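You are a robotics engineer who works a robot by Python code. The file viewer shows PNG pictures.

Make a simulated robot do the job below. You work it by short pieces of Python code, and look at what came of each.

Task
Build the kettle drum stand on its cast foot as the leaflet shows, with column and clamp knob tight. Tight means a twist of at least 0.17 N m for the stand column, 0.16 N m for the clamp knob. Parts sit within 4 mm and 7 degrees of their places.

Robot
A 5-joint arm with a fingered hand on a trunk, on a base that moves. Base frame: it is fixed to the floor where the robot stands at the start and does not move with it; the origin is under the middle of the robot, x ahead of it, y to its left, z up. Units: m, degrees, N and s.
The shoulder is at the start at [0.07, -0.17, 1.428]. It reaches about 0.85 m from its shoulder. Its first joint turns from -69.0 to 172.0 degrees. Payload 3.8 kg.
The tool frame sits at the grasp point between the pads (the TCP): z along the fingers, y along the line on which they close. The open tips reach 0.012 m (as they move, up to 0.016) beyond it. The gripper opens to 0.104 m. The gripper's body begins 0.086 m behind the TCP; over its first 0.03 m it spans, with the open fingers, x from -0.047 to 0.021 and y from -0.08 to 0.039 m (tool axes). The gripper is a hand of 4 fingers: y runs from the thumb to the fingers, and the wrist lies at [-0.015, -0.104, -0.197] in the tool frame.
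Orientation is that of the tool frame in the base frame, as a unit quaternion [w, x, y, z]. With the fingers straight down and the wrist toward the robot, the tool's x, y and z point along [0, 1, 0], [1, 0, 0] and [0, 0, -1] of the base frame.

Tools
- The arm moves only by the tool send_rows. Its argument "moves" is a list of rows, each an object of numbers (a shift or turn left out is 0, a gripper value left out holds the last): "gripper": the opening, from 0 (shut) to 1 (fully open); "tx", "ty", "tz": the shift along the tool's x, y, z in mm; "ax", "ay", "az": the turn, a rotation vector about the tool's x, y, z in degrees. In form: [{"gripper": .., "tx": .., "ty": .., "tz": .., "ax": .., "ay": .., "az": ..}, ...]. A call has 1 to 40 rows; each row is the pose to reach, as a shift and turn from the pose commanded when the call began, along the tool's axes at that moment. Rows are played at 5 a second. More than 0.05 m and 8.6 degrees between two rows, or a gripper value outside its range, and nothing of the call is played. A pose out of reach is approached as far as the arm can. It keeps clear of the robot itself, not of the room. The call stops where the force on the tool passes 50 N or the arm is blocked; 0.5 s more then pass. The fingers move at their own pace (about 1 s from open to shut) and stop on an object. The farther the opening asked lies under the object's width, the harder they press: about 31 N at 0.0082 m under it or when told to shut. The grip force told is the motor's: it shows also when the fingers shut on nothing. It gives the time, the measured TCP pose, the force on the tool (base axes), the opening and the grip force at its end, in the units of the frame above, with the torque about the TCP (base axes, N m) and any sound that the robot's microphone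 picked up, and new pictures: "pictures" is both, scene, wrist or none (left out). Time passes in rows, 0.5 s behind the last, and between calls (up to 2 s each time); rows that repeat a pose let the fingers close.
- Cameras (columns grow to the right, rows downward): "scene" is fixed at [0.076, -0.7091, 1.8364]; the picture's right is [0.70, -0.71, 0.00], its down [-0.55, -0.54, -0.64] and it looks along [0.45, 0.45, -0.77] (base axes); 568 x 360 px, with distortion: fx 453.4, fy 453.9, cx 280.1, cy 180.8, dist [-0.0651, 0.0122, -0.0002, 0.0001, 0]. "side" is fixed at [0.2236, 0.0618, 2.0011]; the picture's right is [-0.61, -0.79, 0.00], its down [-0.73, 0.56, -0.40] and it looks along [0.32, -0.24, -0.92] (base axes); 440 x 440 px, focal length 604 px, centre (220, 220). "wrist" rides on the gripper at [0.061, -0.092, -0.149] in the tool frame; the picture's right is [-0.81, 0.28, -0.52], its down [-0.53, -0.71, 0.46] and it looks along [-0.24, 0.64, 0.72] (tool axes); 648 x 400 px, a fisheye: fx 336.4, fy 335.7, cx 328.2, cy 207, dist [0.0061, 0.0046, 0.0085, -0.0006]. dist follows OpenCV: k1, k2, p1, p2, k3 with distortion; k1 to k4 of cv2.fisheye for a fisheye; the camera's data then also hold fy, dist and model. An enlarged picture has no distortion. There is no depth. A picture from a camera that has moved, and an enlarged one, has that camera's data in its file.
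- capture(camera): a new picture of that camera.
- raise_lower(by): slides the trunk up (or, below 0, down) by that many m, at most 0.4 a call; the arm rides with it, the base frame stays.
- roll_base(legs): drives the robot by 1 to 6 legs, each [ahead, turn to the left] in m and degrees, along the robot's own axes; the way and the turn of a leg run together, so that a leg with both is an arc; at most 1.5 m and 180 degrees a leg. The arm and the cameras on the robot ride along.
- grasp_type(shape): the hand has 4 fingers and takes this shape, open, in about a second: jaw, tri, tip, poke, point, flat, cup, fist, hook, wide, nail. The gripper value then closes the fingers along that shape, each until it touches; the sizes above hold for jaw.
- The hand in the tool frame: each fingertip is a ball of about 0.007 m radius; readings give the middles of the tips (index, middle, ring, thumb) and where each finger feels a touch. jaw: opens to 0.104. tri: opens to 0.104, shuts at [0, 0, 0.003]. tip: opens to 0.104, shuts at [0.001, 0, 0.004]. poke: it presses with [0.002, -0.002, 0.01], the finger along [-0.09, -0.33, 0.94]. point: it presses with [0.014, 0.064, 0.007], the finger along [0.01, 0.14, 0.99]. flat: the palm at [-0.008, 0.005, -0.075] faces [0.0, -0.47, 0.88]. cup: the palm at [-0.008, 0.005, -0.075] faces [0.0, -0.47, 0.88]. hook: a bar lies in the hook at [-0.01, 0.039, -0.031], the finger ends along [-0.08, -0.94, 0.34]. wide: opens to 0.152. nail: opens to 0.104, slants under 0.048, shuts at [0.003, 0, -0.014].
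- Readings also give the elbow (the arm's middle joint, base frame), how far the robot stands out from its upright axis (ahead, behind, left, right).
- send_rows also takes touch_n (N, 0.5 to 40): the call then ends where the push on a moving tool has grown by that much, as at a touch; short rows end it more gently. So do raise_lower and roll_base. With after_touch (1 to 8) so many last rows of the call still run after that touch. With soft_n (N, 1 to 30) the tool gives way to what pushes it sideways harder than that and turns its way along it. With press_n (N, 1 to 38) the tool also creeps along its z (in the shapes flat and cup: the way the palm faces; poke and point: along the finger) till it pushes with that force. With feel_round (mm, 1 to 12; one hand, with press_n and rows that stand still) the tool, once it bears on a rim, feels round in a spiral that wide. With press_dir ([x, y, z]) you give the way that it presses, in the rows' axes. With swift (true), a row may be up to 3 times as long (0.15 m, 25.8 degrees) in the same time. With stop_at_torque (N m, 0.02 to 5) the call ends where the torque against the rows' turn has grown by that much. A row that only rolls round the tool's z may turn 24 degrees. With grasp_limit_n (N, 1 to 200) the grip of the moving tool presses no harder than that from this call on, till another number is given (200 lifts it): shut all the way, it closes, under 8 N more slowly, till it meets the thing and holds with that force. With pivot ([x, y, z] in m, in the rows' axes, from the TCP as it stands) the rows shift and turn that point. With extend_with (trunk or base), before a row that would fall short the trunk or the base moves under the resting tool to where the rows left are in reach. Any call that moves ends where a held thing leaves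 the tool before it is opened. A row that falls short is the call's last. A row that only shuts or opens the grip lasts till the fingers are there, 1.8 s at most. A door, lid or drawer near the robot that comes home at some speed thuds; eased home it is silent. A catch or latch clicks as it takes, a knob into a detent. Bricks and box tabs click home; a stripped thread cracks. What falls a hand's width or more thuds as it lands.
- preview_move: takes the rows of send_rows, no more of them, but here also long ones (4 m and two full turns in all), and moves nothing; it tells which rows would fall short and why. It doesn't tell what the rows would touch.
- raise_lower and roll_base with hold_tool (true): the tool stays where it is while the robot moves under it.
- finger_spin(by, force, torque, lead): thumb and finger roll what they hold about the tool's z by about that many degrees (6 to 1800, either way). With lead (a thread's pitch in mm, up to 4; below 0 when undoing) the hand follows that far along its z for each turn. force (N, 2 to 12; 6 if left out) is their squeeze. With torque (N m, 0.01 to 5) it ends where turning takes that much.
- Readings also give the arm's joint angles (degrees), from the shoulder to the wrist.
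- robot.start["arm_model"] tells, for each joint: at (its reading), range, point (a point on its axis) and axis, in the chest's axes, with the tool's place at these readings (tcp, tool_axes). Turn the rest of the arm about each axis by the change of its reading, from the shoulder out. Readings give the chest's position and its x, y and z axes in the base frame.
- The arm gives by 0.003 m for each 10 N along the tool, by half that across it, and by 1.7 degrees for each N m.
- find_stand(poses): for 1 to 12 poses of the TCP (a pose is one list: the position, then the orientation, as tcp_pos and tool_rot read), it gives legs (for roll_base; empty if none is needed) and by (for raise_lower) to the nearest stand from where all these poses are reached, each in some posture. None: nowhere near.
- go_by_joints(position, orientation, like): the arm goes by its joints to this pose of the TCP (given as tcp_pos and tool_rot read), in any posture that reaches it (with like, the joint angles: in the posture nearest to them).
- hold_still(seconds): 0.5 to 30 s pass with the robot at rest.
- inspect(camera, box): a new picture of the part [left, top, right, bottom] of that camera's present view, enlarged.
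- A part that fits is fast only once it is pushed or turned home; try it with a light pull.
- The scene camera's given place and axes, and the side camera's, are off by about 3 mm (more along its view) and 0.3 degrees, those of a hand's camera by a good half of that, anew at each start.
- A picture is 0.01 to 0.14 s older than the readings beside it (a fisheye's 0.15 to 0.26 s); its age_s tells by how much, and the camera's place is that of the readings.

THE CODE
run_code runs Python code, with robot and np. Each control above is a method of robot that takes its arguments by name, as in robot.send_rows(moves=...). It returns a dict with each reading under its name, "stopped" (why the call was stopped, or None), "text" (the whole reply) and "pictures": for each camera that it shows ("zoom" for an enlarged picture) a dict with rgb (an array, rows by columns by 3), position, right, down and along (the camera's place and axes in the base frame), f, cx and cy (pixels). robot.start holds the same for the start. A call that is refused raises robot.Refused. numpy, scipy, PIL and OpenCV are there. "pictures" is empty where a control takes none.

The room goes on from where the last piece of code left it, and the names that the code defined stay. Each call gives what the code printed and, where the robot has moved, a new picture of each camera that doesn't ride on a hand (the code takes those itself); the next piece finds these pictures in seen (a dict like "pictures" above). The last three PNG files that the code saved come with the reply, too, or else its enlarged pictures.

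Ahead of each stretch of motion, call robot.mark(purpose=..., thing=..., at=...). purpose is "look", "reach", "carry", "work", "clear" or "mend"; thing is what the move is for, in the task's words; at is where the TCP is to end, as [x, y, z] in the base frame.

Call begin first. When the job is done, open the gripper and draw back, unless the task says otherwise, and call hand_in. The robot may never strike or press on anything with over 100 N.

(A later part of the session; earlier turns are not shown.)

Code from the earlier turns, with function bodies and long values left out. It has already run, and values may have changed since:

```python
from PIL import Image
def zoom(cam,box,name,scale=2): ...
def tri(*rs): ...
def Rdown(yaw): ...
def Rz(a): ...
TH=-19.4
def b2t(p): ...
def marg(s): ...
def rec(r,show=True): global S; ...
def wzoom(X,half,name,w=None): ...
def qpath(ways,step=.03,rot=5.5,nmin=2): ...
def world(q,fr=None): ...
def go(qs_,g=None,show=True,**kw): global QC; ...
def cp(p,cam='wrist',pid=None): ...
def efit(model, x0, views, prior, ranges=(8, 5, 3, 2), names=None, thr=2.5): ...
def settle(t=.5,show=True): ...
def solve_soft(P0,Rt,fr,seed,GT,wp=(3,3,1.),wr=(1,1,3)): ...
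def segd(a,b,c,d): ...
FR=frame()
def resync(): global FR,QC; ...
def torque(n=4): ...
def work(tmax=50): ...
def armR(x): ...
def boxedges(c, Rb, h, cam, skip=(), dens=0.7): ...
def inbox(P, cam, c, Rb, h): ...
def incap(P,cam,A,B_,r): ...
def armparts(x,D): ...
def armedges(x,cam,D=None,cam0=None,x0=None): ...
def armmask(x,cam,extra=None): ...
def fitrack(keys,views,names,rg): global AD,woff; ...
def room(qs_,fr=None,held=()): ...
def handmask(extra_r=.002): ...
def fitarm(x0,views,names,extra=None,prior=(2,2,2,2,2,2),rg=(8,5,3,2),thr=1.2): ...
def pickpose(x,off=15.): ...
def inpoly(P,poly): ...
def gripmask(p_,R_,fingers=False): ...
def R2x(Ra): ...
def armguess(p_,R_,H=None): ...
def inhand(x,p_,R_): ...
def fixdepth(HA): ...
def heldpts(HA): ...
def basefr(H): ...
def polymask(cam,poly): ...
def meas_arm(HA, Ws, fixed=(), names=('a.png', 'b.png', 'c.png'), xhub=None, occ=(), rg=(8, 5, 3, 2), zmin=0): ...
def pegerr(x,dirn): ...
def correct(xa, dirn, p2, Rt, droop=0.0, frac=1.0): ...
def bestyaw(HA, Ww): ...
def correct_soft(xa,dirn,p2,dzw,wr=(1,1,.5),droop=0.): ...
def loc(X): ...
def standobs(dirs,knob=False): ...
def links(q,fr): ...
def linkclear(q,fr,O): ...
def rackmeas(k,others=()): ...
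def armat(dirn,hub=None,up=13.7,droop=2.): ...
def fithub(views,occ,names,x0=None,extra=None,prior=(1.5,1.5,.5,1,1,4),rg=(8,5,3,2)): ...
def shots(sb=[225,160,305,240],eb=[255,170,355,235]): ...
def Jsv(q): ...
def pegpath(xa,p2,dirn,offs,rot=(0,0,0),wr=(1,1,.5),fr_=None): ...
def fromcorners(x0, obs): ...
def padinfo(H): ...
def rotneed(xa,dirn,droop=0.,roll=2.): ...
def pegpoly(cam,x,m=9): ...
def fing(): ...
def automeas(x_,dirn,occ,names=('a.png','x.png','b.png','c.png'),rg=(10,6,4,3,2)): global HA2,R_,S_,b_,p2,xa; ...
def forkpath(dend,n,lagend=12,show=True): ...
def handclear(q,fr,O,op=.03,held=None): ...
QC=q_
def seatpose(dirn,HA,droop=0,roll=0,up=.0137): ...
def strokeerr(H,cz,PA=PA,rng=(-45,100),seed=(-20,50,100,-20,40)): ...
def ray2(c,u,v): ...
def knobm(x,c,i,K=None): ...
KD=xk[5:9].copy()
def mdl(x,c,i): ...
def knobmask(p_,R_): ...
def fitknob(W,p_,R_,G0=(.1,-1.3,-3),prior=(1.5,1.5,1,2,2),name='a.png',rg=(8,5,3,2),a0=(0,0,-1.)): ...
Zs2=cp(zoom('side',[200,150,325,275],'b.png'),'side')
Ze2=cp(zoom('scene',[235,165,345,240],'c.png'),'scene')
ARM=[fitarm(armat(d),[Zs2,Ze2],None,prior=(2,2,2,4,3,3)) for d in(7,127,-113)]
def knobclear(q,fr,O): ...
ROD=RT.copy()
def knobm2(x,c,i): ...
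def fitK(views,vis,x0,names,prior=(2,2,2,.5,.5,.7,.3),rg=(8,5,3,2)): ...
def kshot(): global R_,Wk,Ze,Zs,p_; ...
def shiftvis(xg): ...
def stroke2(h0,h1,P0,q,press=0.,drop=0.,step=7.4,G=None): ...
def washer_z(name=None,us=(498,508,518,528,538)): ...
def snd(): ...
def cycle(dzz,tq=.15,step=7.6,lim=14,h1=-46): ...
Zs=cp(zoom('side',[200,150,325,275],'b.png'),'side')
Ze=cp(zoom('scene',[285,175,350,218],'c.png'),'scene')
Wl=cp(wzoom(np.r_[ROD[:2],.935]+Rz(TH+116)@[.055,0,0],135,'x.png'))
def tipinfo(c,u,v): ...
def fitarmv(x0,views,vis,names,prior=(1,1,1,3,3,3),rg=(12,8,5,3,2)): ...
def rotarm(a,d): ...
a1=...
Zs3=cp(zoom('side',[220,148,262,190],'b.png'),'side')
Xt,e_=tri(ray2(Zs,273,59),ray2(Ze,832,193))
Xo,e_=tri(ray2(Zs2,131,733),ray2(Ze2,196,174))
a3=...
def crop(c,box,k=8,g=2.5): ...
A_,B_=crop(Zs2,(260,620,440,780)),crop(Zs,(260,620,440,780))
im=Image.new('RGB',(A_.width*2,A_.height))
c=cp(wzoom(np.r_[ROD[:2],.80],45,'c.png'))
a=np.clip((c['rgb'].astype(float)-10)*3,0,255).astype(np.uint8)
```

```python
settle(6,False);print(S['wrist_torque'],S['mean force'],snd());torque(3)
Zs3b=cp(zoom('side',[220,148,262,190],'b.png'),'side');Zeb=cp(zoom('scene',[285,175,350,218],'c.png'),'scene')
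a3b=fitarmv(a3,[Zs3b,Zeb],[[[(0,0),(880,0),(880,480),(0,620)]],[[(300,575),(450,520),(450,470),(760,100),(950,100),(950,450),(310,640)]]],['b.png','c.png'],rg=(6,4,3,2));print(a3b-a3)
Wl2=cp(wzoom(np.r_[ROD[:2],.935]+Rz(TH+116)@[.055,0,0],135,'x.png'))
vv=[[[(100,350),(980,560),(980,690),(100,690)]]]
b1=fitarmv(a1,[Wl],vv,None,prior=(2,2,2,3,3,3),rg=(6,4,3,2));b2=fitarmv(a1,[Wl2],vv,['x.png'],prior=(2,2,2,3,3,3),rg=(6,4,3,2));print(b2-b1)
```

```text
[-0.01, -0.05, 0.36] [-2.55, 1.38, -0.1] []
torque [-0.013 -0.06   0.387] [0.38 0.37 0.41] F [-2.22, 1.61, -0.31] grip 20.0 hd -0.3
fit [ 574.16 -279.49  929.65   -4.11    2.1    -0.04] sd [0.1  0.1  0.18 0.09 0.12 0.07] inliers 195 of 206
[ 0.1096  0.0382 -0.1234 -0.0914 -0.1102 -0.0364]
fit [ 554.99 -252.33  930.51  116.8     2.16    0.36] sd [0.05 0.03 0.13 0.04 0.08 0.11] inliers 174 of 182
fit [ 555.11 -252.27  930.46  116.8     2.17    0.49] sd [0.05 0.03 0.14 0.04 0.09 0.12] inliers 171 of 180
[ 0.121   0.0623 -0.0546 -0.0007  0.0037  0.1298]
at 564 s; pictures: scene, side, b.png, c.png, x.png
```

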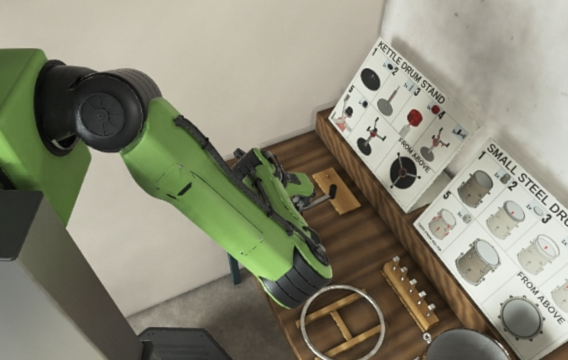

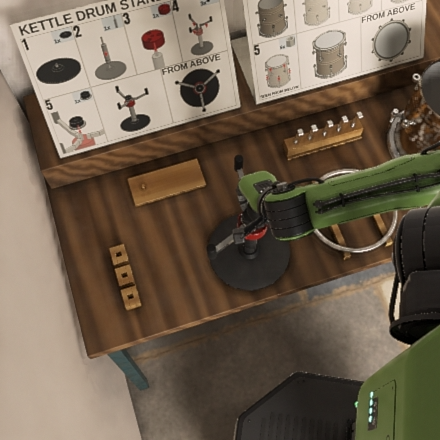

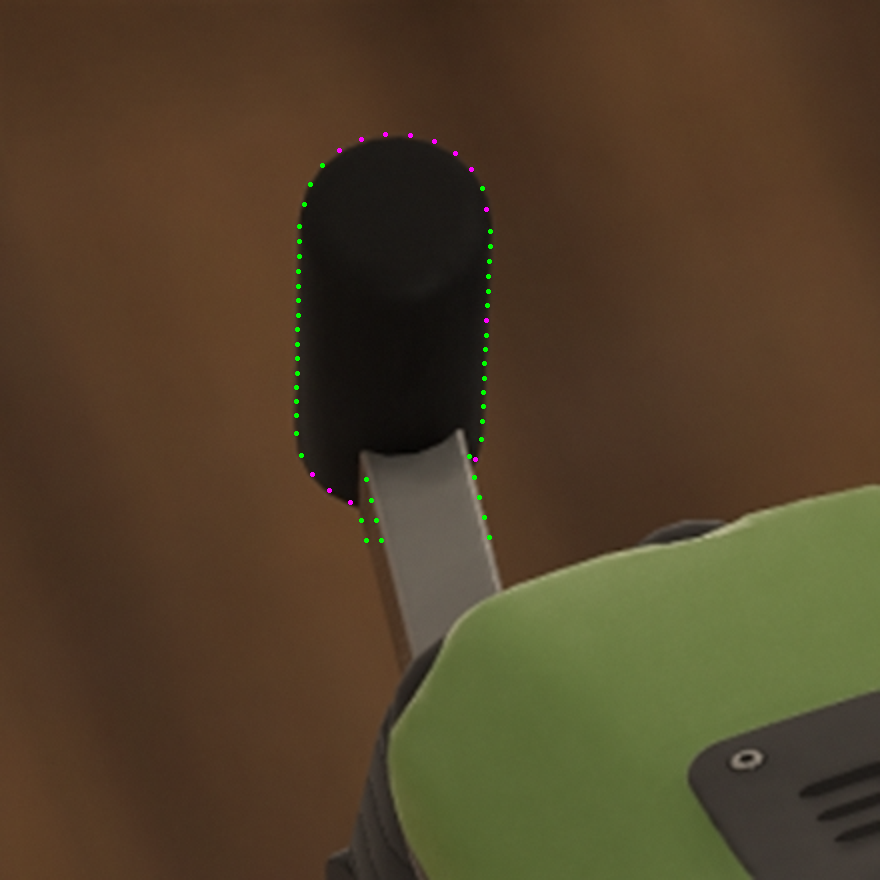

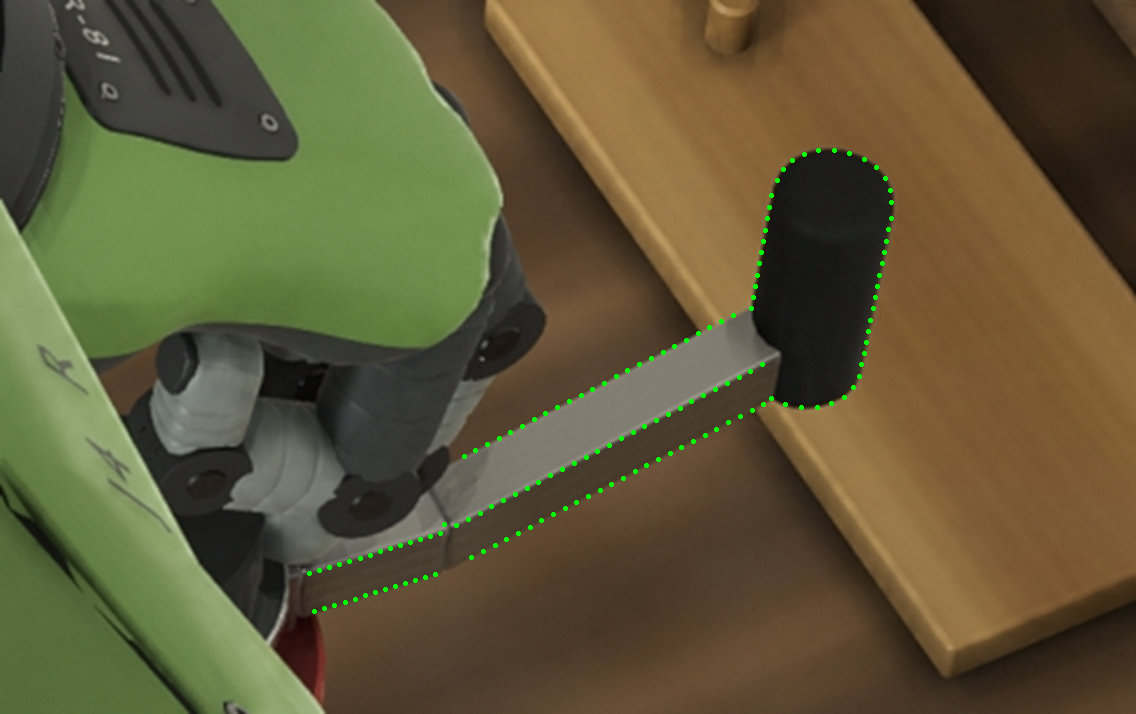

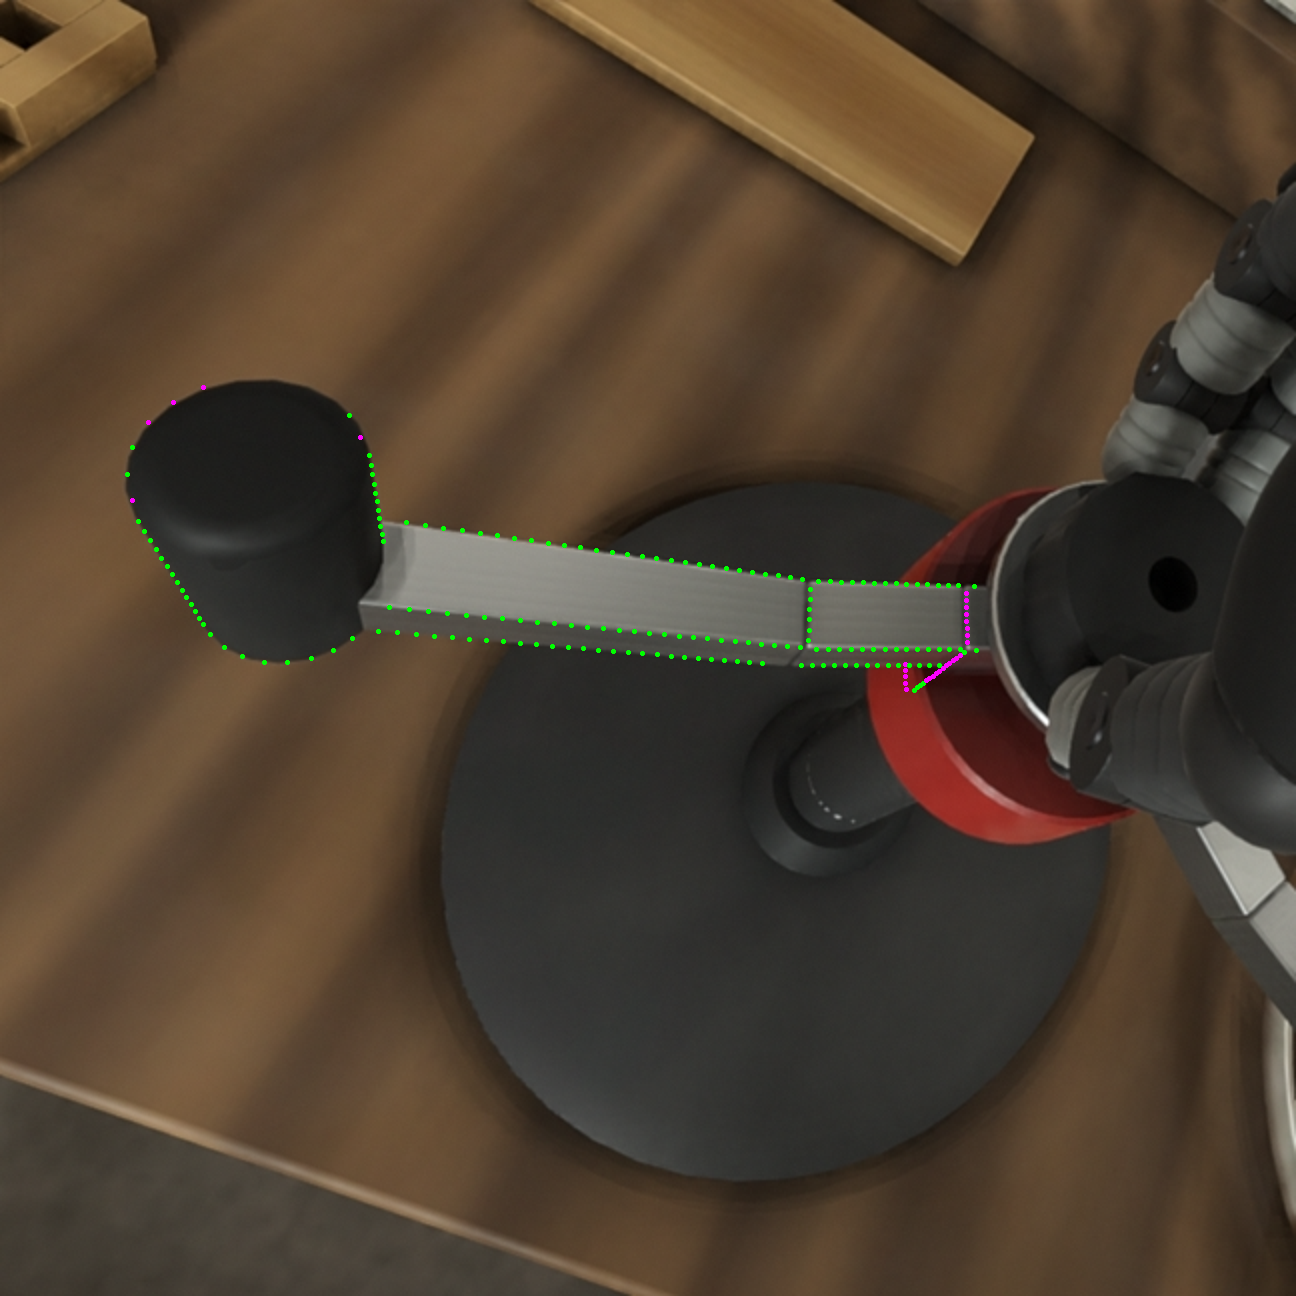

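```python
resync();O4=standobs([-4,116,-124])+[(np.r_[ROD[:2],.94],np.r_[ROD[:2],.935],.022)]
fr=(FR[0]+[0,0,.04],FR[1]);pc_,Rc_=world(QC,fr);print(QC,pc_)
for tgt,hd_ in(((-.10,.06,.12),20),((-.12,.10,.12),30),((-.06,.10,.14),20),((-.14,0,.12),10),((0,0,.14),10)):
    qe,e_=solve_soft(pc_+Rz(TH)@np.array(tgt),Rdown(TH+hd_),fr,QC,np.zeros(3),wp=(1,1,1),wr=(1.5,1.5,.5))
    pth=qpath([qe]);print(tgt,qe.round(0),e_.round(0),len(pth),np.round([handclear(q,fr,O4,.052) for q in pth],3),round(min(linkclear(q,fr,O4) for q in pth),3),round(marg(np.r_[qe,0])))
```

```text
[-33.1  43.6 119.8 -77.9  90.9] [ 0.5586 -0.2707  0.9877]
(-0.1, 0.06, 0.12) [-29.  37. 149. -97.  65.] [ 0. -0.  0.  0.  1.  3.] 8 [0.026 0.035 0.052 0.064 0.072 0.087 0.103 0.115] 0.089 -5
(-0.12, 0.1, 0.12) [-23.  26. 148. -95.  45.] [ 0. -0.  0.  1.  1.  5.] 9 [0.023 0.029 0.046 0.044 0.051 0.068 0.087 0.104 0.117] 0.086 -4
(-0.06, 0.1, 0.14) [ -14.   33.  143. -106.   60.] [-0.  0. -0. -0. -1. -2.] 8 [0.029 0.043 0.059 0.068 0.085 0.105 0.122 0.133] 0.09 1
(-0.14, 0, 0.12) [-43.  44. 156. -97.  82.] [ 2. -1.  1.  2.  6.  7.] 8 [0.025 0.034 0.051 0.075 0.095 0.113 0.131 0.143] 0.09 -12
(0, 0, 0.14) [-50.  79. 144. -93. 121.] [ -2.   2.  -3.  -2. -10.  -3.] 7 [0.033 0.05  0.074 0.097 0.12  0.137 0.148] 0.095 0
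at 564 s; pictures: none, as the robot has not moved
```

```python
rng=np.random.default_rng(0);cams=[np.array([0.076,-0.7091,1.8364]),np.array([0.2236,0.0618,2.0011])];tg=np.r_[ROD[:2],.94];C_=[]
for _ in range(6000):
    q=QC+rng.uniform(-1,1,5)*[45,45,30,45,45]
    if marg(np.r_[q,0])<8: continue
    p,R=world(q,fr)
    if p[2]<1.11 or R[2,2]>-.85: continue
    t=b2t(p)
    if t[1]>-.14 or t[0]>.3: continue
    Ls=links(q,fr)+[(p,p-R[:,2]*.1,.04)]
    vis_=min(segd(a,b,tg,c)-r for a,b,r in Ls for c in cams)
    if vis_>.035: C_.append((np.linalg.norm(q-QC),vis_,q,t,np.degrees(np.arccos(-R[2,2]))))
C_.sort(key=lambda c:c[0])
for c in C_[:8]:
    pth=qpath([c[2]]);print(round(c[0]),round(c[1],3),c[2].round(0),c[3].round(3),'tilt',round(c[4]),len(pth),np.round([handclear(q,fr,O4,.052) for q in pth][:7],3),round(min(linkclear(q,fr,O4) for q in pth),3))
```

```text
35 0.037 [-26.  75. 134. -79.  85.] [ 0.202 -0.276  1.189] tilt 24 11 [0.029 0.039 0.053 0.07  0.094 0.122 0.145] 0.09
37 0.037 [-33.  76. 126. -81. 107.] [ 0.235 -0.327  1.144] tilt 21 9 [0.028 0.037 0.043 0.06  0.085 0.106 0.123] 0.091
39 0.047 [-40.  79. 115. -78. 104.] [ 0.288 -0.4    1.112] tilt 26 10 [0.024 0.027 0.026 0.032 0.052 0.061 0.073] 0.087
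40 0.039 [-10.  70. 132. -92.  89.] [ 0.246 -0.26   1.267] tilt 31 15 [0.029 0.037 0.05  0.061 0.08  0.104 0.131] 0.089
40 0.044 [-24.  76. 121. -68.  72.] [ 0.274 -0.283  1.18 ] tilt 31 12 [0.026 0.033 0.04  0.053 0.075 0.093 0.108] 0.089
40 0.059 [-24.  79. 123. -71. 106.] [ 0.273 -0.26   1.208] tilt 29 13 [0.027 0.034 0.041 0.053 0.074 0.1   0.119] 0.089
42 0.071 [-24.  82. 123. -65.  97.] [ 0.269 -0.241  1.22 ] tilt 29 14 [0.027 0.033 0.041 0.052 0.072 0.098 0.115] 0.088
43 0.056 [-24.  79. 122. -81. 113.] [ 0.292 -0.294  1.209] tilt 30 13 [0.027 0.033 0.037 0.048 0.068 0.093 0.109] 0.089
at 564 s; pictures: none, as the robot has not moved
```

```python
qe=C_[0][2];robot.mark(purpose='clear',thing='clamp knob',at=[float(v) for v in world(qe,fr)[0].round(3)])
rec(robot.send_rows(moves=[{'gripper':.5}]),False);print(S['grip_width'],S['contact_force'],S['wrist_torque'],snd())
rec(robot.raise_lower(by=.038),False);print(S['tcp_pos'],S['stopped'],S['contact_force']);resync()
pth=qpath([qe]);room(pth,FR);assert min(handclear(q,FR,O4,.06) for q in pth)>.015
go(pth,g=.8)
Zs=cp(zoom('side',[200,150,325,275],'b.png'),'side');Ze=cp(zoom('scene',[230,165,350,285],'c.png'),'scene');Zk=cp(zoom('scene',[268,196,314,226],'a.png'),'scene')
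```

```text
0.0522 [0.1, -0.1, 0.3] [0.0, -0.01, 0.0] []
[0.5572, -0.272, 0.9873] None [1.3, -1.1, 0.0]
max v -0.236  max u 0.230  min z 0.984
time: 570.3
tcp_pos: [0.6746, -0.1984, 1.1864]
tool_rot: [0.182, 0.627, 0.75, 0.106]
contact_force: [-0.5, 0.7, 0.1]
wrist_torque: [-0.02, 0.0, 0.06]
grip_width: 0.0838
gripper_force: 0.2
shape: tri
fingertips: [[0.0084, 0.0492, 0.004], [-0.0081, 0.0483, 0.0042], [-0.0241, -0.0068, -0.0547], [-0.0011, -0.0497, 0.003]]
joint angles: [-26.7, 75.4, 0.0, 133.7, 0.0, -78.7, 85.6]
elbow: [0.4606, -0.4925, 1.3904]
joints allow a turn about the tool's z of: [0.0, 0.0]
trunk travel left (down, up): [-0.934, 0.006]
robot x, y, heading: [0.0747, -0.1757, 43.5]
stands out: [0.473, 0.272, 0.309, 0.575]
chest position: [0.0747, -0.174, 1.4801]
chest axes: [[0.7238, 0.6901, 0.0], [-0.6901, 0.7238, 0.0002], [0.0002, -0.0002, 1.0]]
!! joints differ [-0.4429  0.6523 -0.018   0.3177  0.8303] None
at 570 s; pictures: scene, side, b.png, c.png, a.png
```

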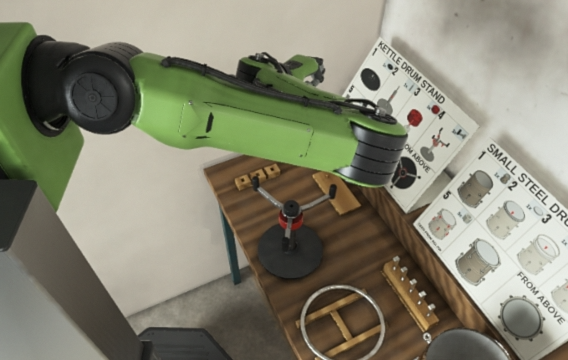

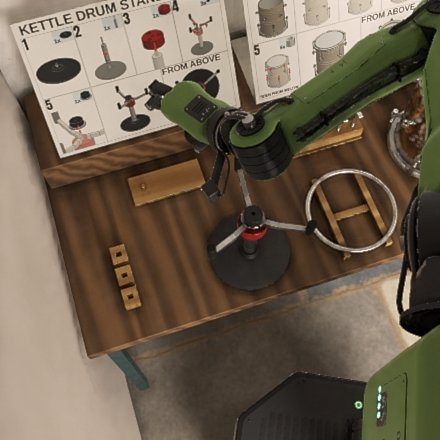

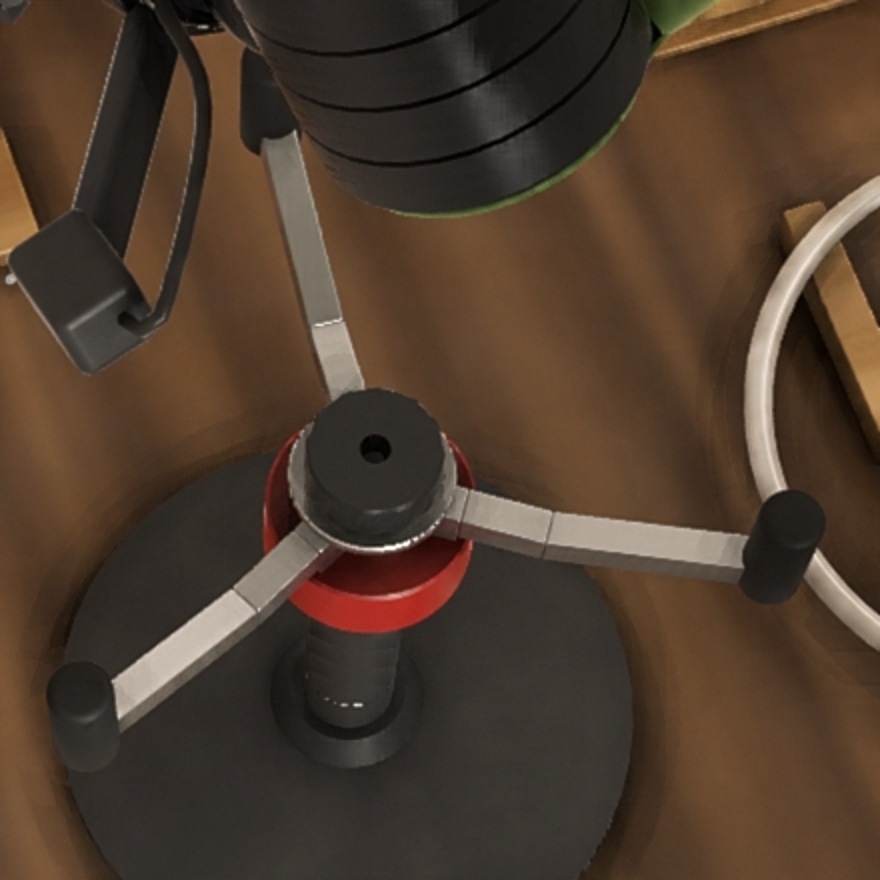

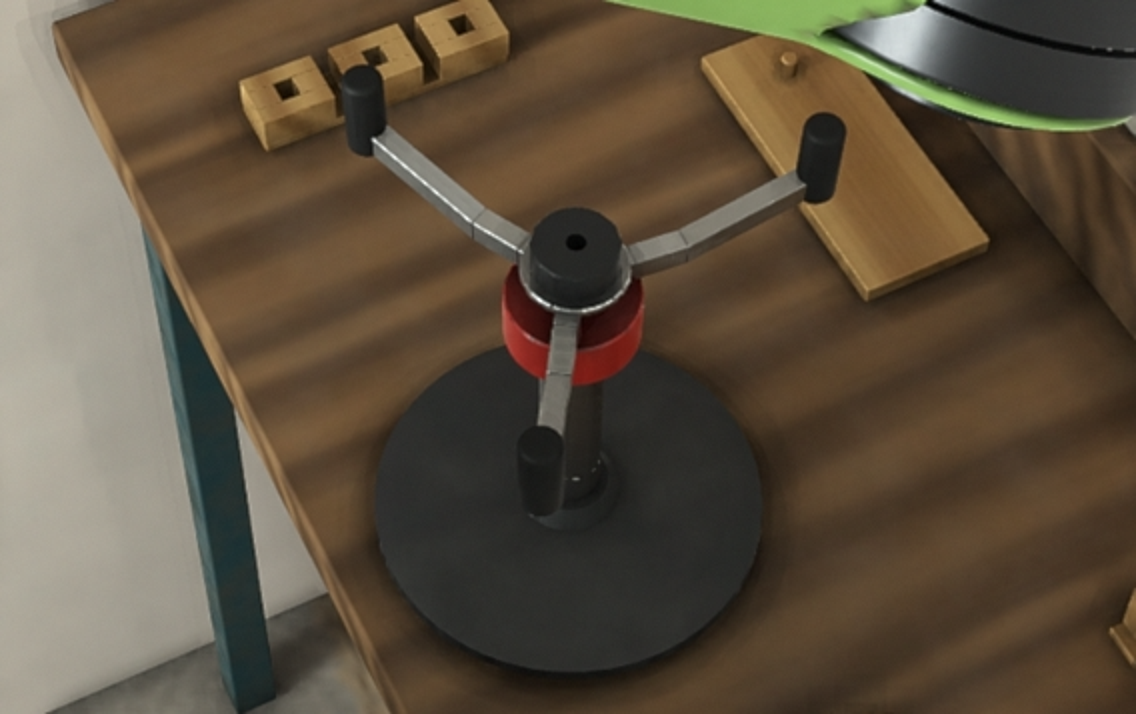

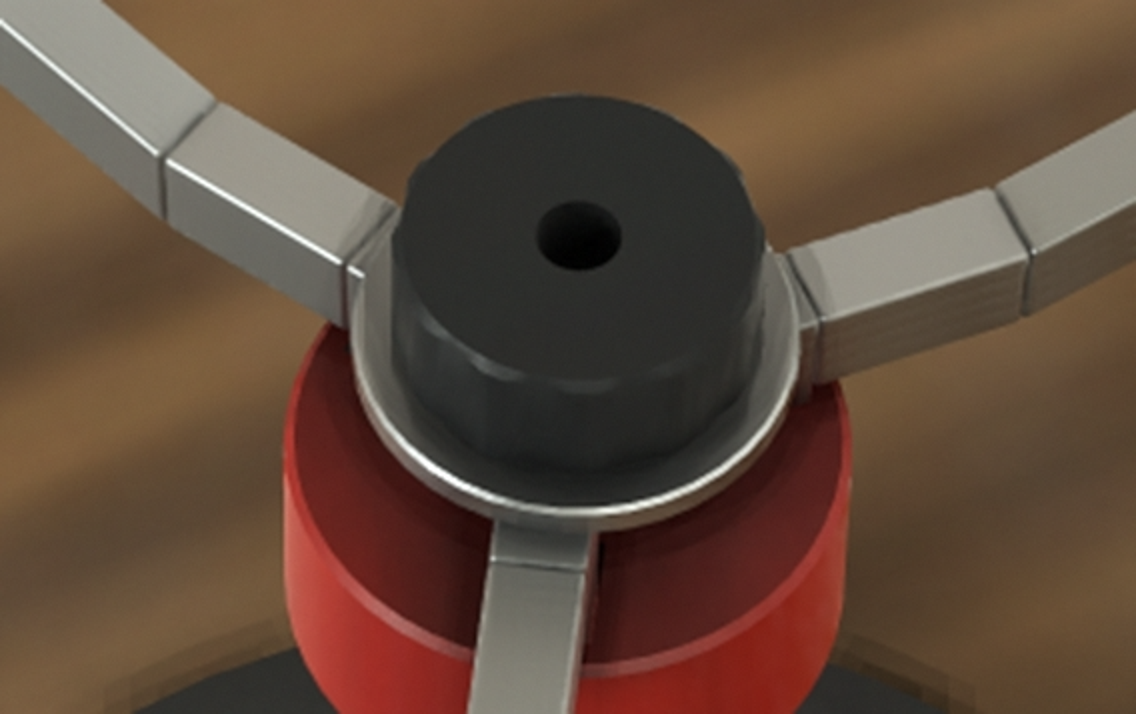

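```python
Ze=cp(zoom('scene',[240,168,345,245],'c.png'),'scene');Zk2=cp(zoom('side',[235,198,275,238],'b.png'),'side')
def notknob(X,c):
    m=~incap(X,c,np.r_[ROD[:2],.933],np.r_[ROD[:2],.936],.024)&~incap(X,c,np.r_[ROD[:2],.94],np.r_[ROD[:2],.945],.02)&(X[:,2]>.918)
    if c is Zs: m&=~polymask(Zs,[(235,0),(700,0),(700,230),(320,230),(300,130),(250,50)])(X)
    return m
for g in (a3,rotarm(np.r_[ARM[1][:4],2.2,.2],-9),rotarm(np.r_[ARM[2][:4],2.2,.5],-8)):
    a=fitarm(g,[Zs,Ze],None,extra=notknob,prior=(1.5,1.5,1.5,3,2,2),rg=(8,5,3,2));print('   r %.1f'%np.linalg.norm(a[:2]-ROD[:2]*1000))
c0,e_=tri(ray2(Zk,579,235),ray2(Zs,375,449));print('knob top',c0,e_)
xK=efit(lambda x,c,i:knobm(x,c,i,KD),np.r_[c0*1000,0,0],[Zk2,Zk],np.array([1,1,1,1,1.]),ranges=(5,3,2),thr=1.2)
print(xK[:3]-ROD*1000)
st=robot.start['pictures'];now={k:robot.capture(camera=k)['pictures'][k] for k in('scene','side')}
im=Image.new('RGB',(2*568+0,360+440))
im.paste(Image.fromarray(st['scene']['rgb']),(0,0));im.paste(Image.fromarray(now['scene']['rgb']),(568,0))
if 'side' in st: im.paste(Image.fromarray(st['side']['rgb']),(0,360))
im.paste(Image.fromarray(now['side']['rgb']),(568,360));im.save('a.png')
```

```text
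fit [ 573.51 -279.75  930.76   -3.79    2.59   -0.23] sd [0.06 0.06 0.11 0.08 0.11 0.17] inliers 268 of 269
   r 18.9
fit [ 553.62 -251.88  930.01  116.61    2.08   -0.08] sd [0.08 0.07 0.16 0.08 0.11 0.15] inliers 347 of 360
   r 19.8
fit [ 539.72 -283.26  930.52 -123.66    2.31   -0.36] sd [0.05 0.06 0.11 0.08 0.09 0.16] inliers 299 of 318
   r 20.4
knob top [ 0.5566 -0.2715  0.9512] [0.2, 0.2]
fit [ 556.52 -271.49  951.12    0.12    0.43] sd [0.04 0.02 0.04 0.19 0.16] inliers 129 of 150
[0.0636 0.018  8.1996]
at 570 s; pictures: c.png, b.png, a.png
```

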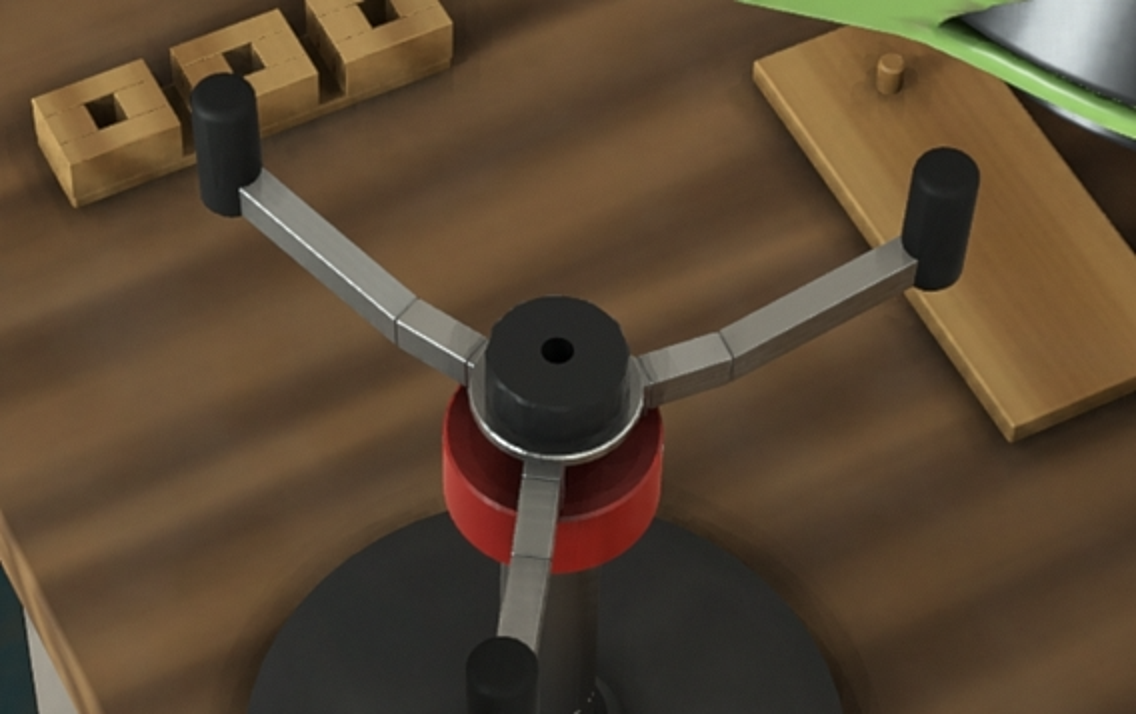

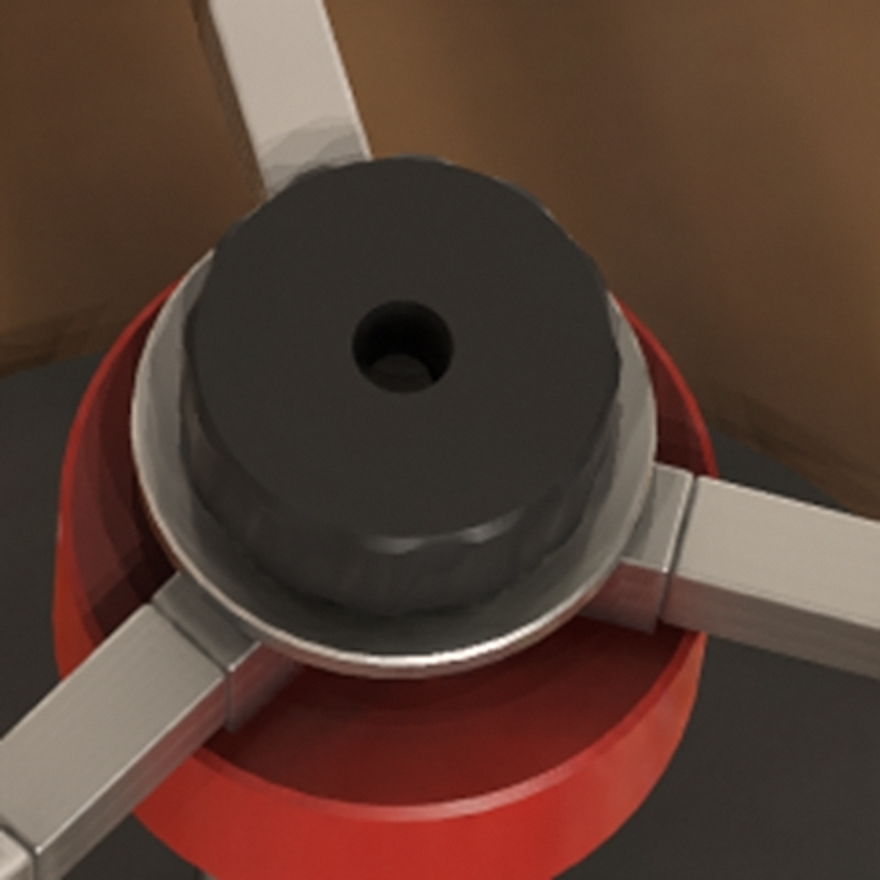

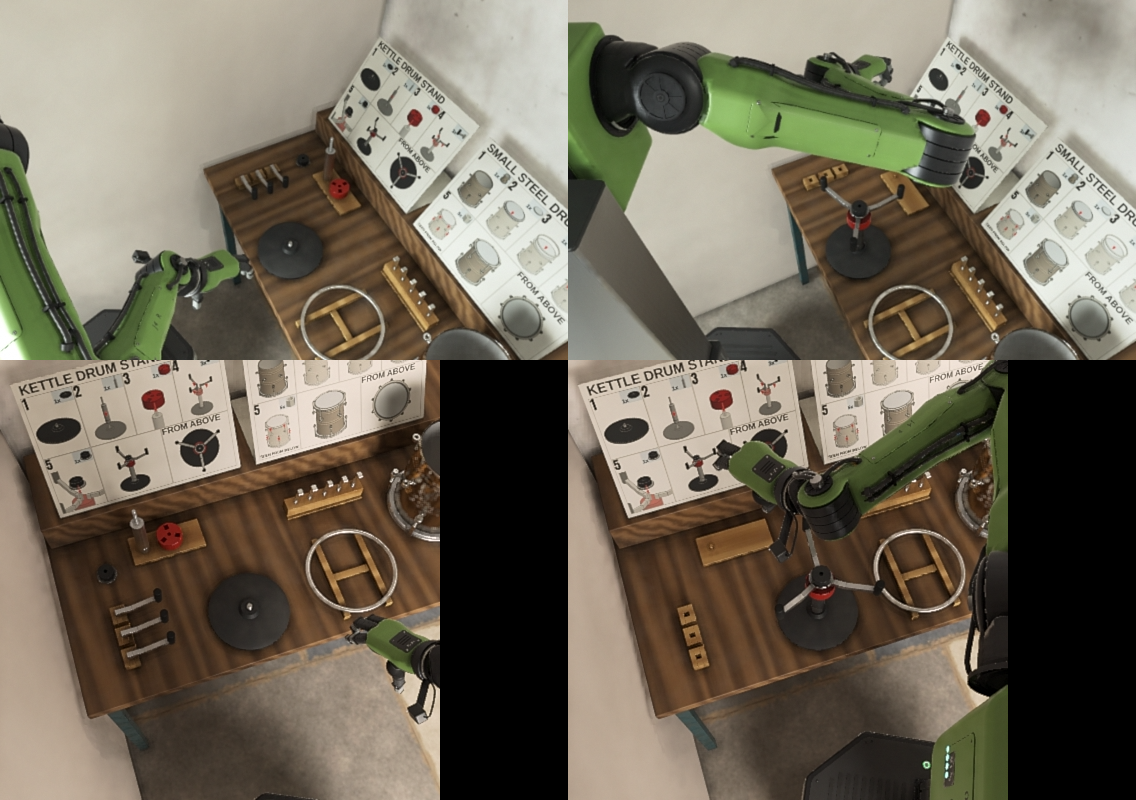

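Request:
hand_in()

```text
Handed in.
```

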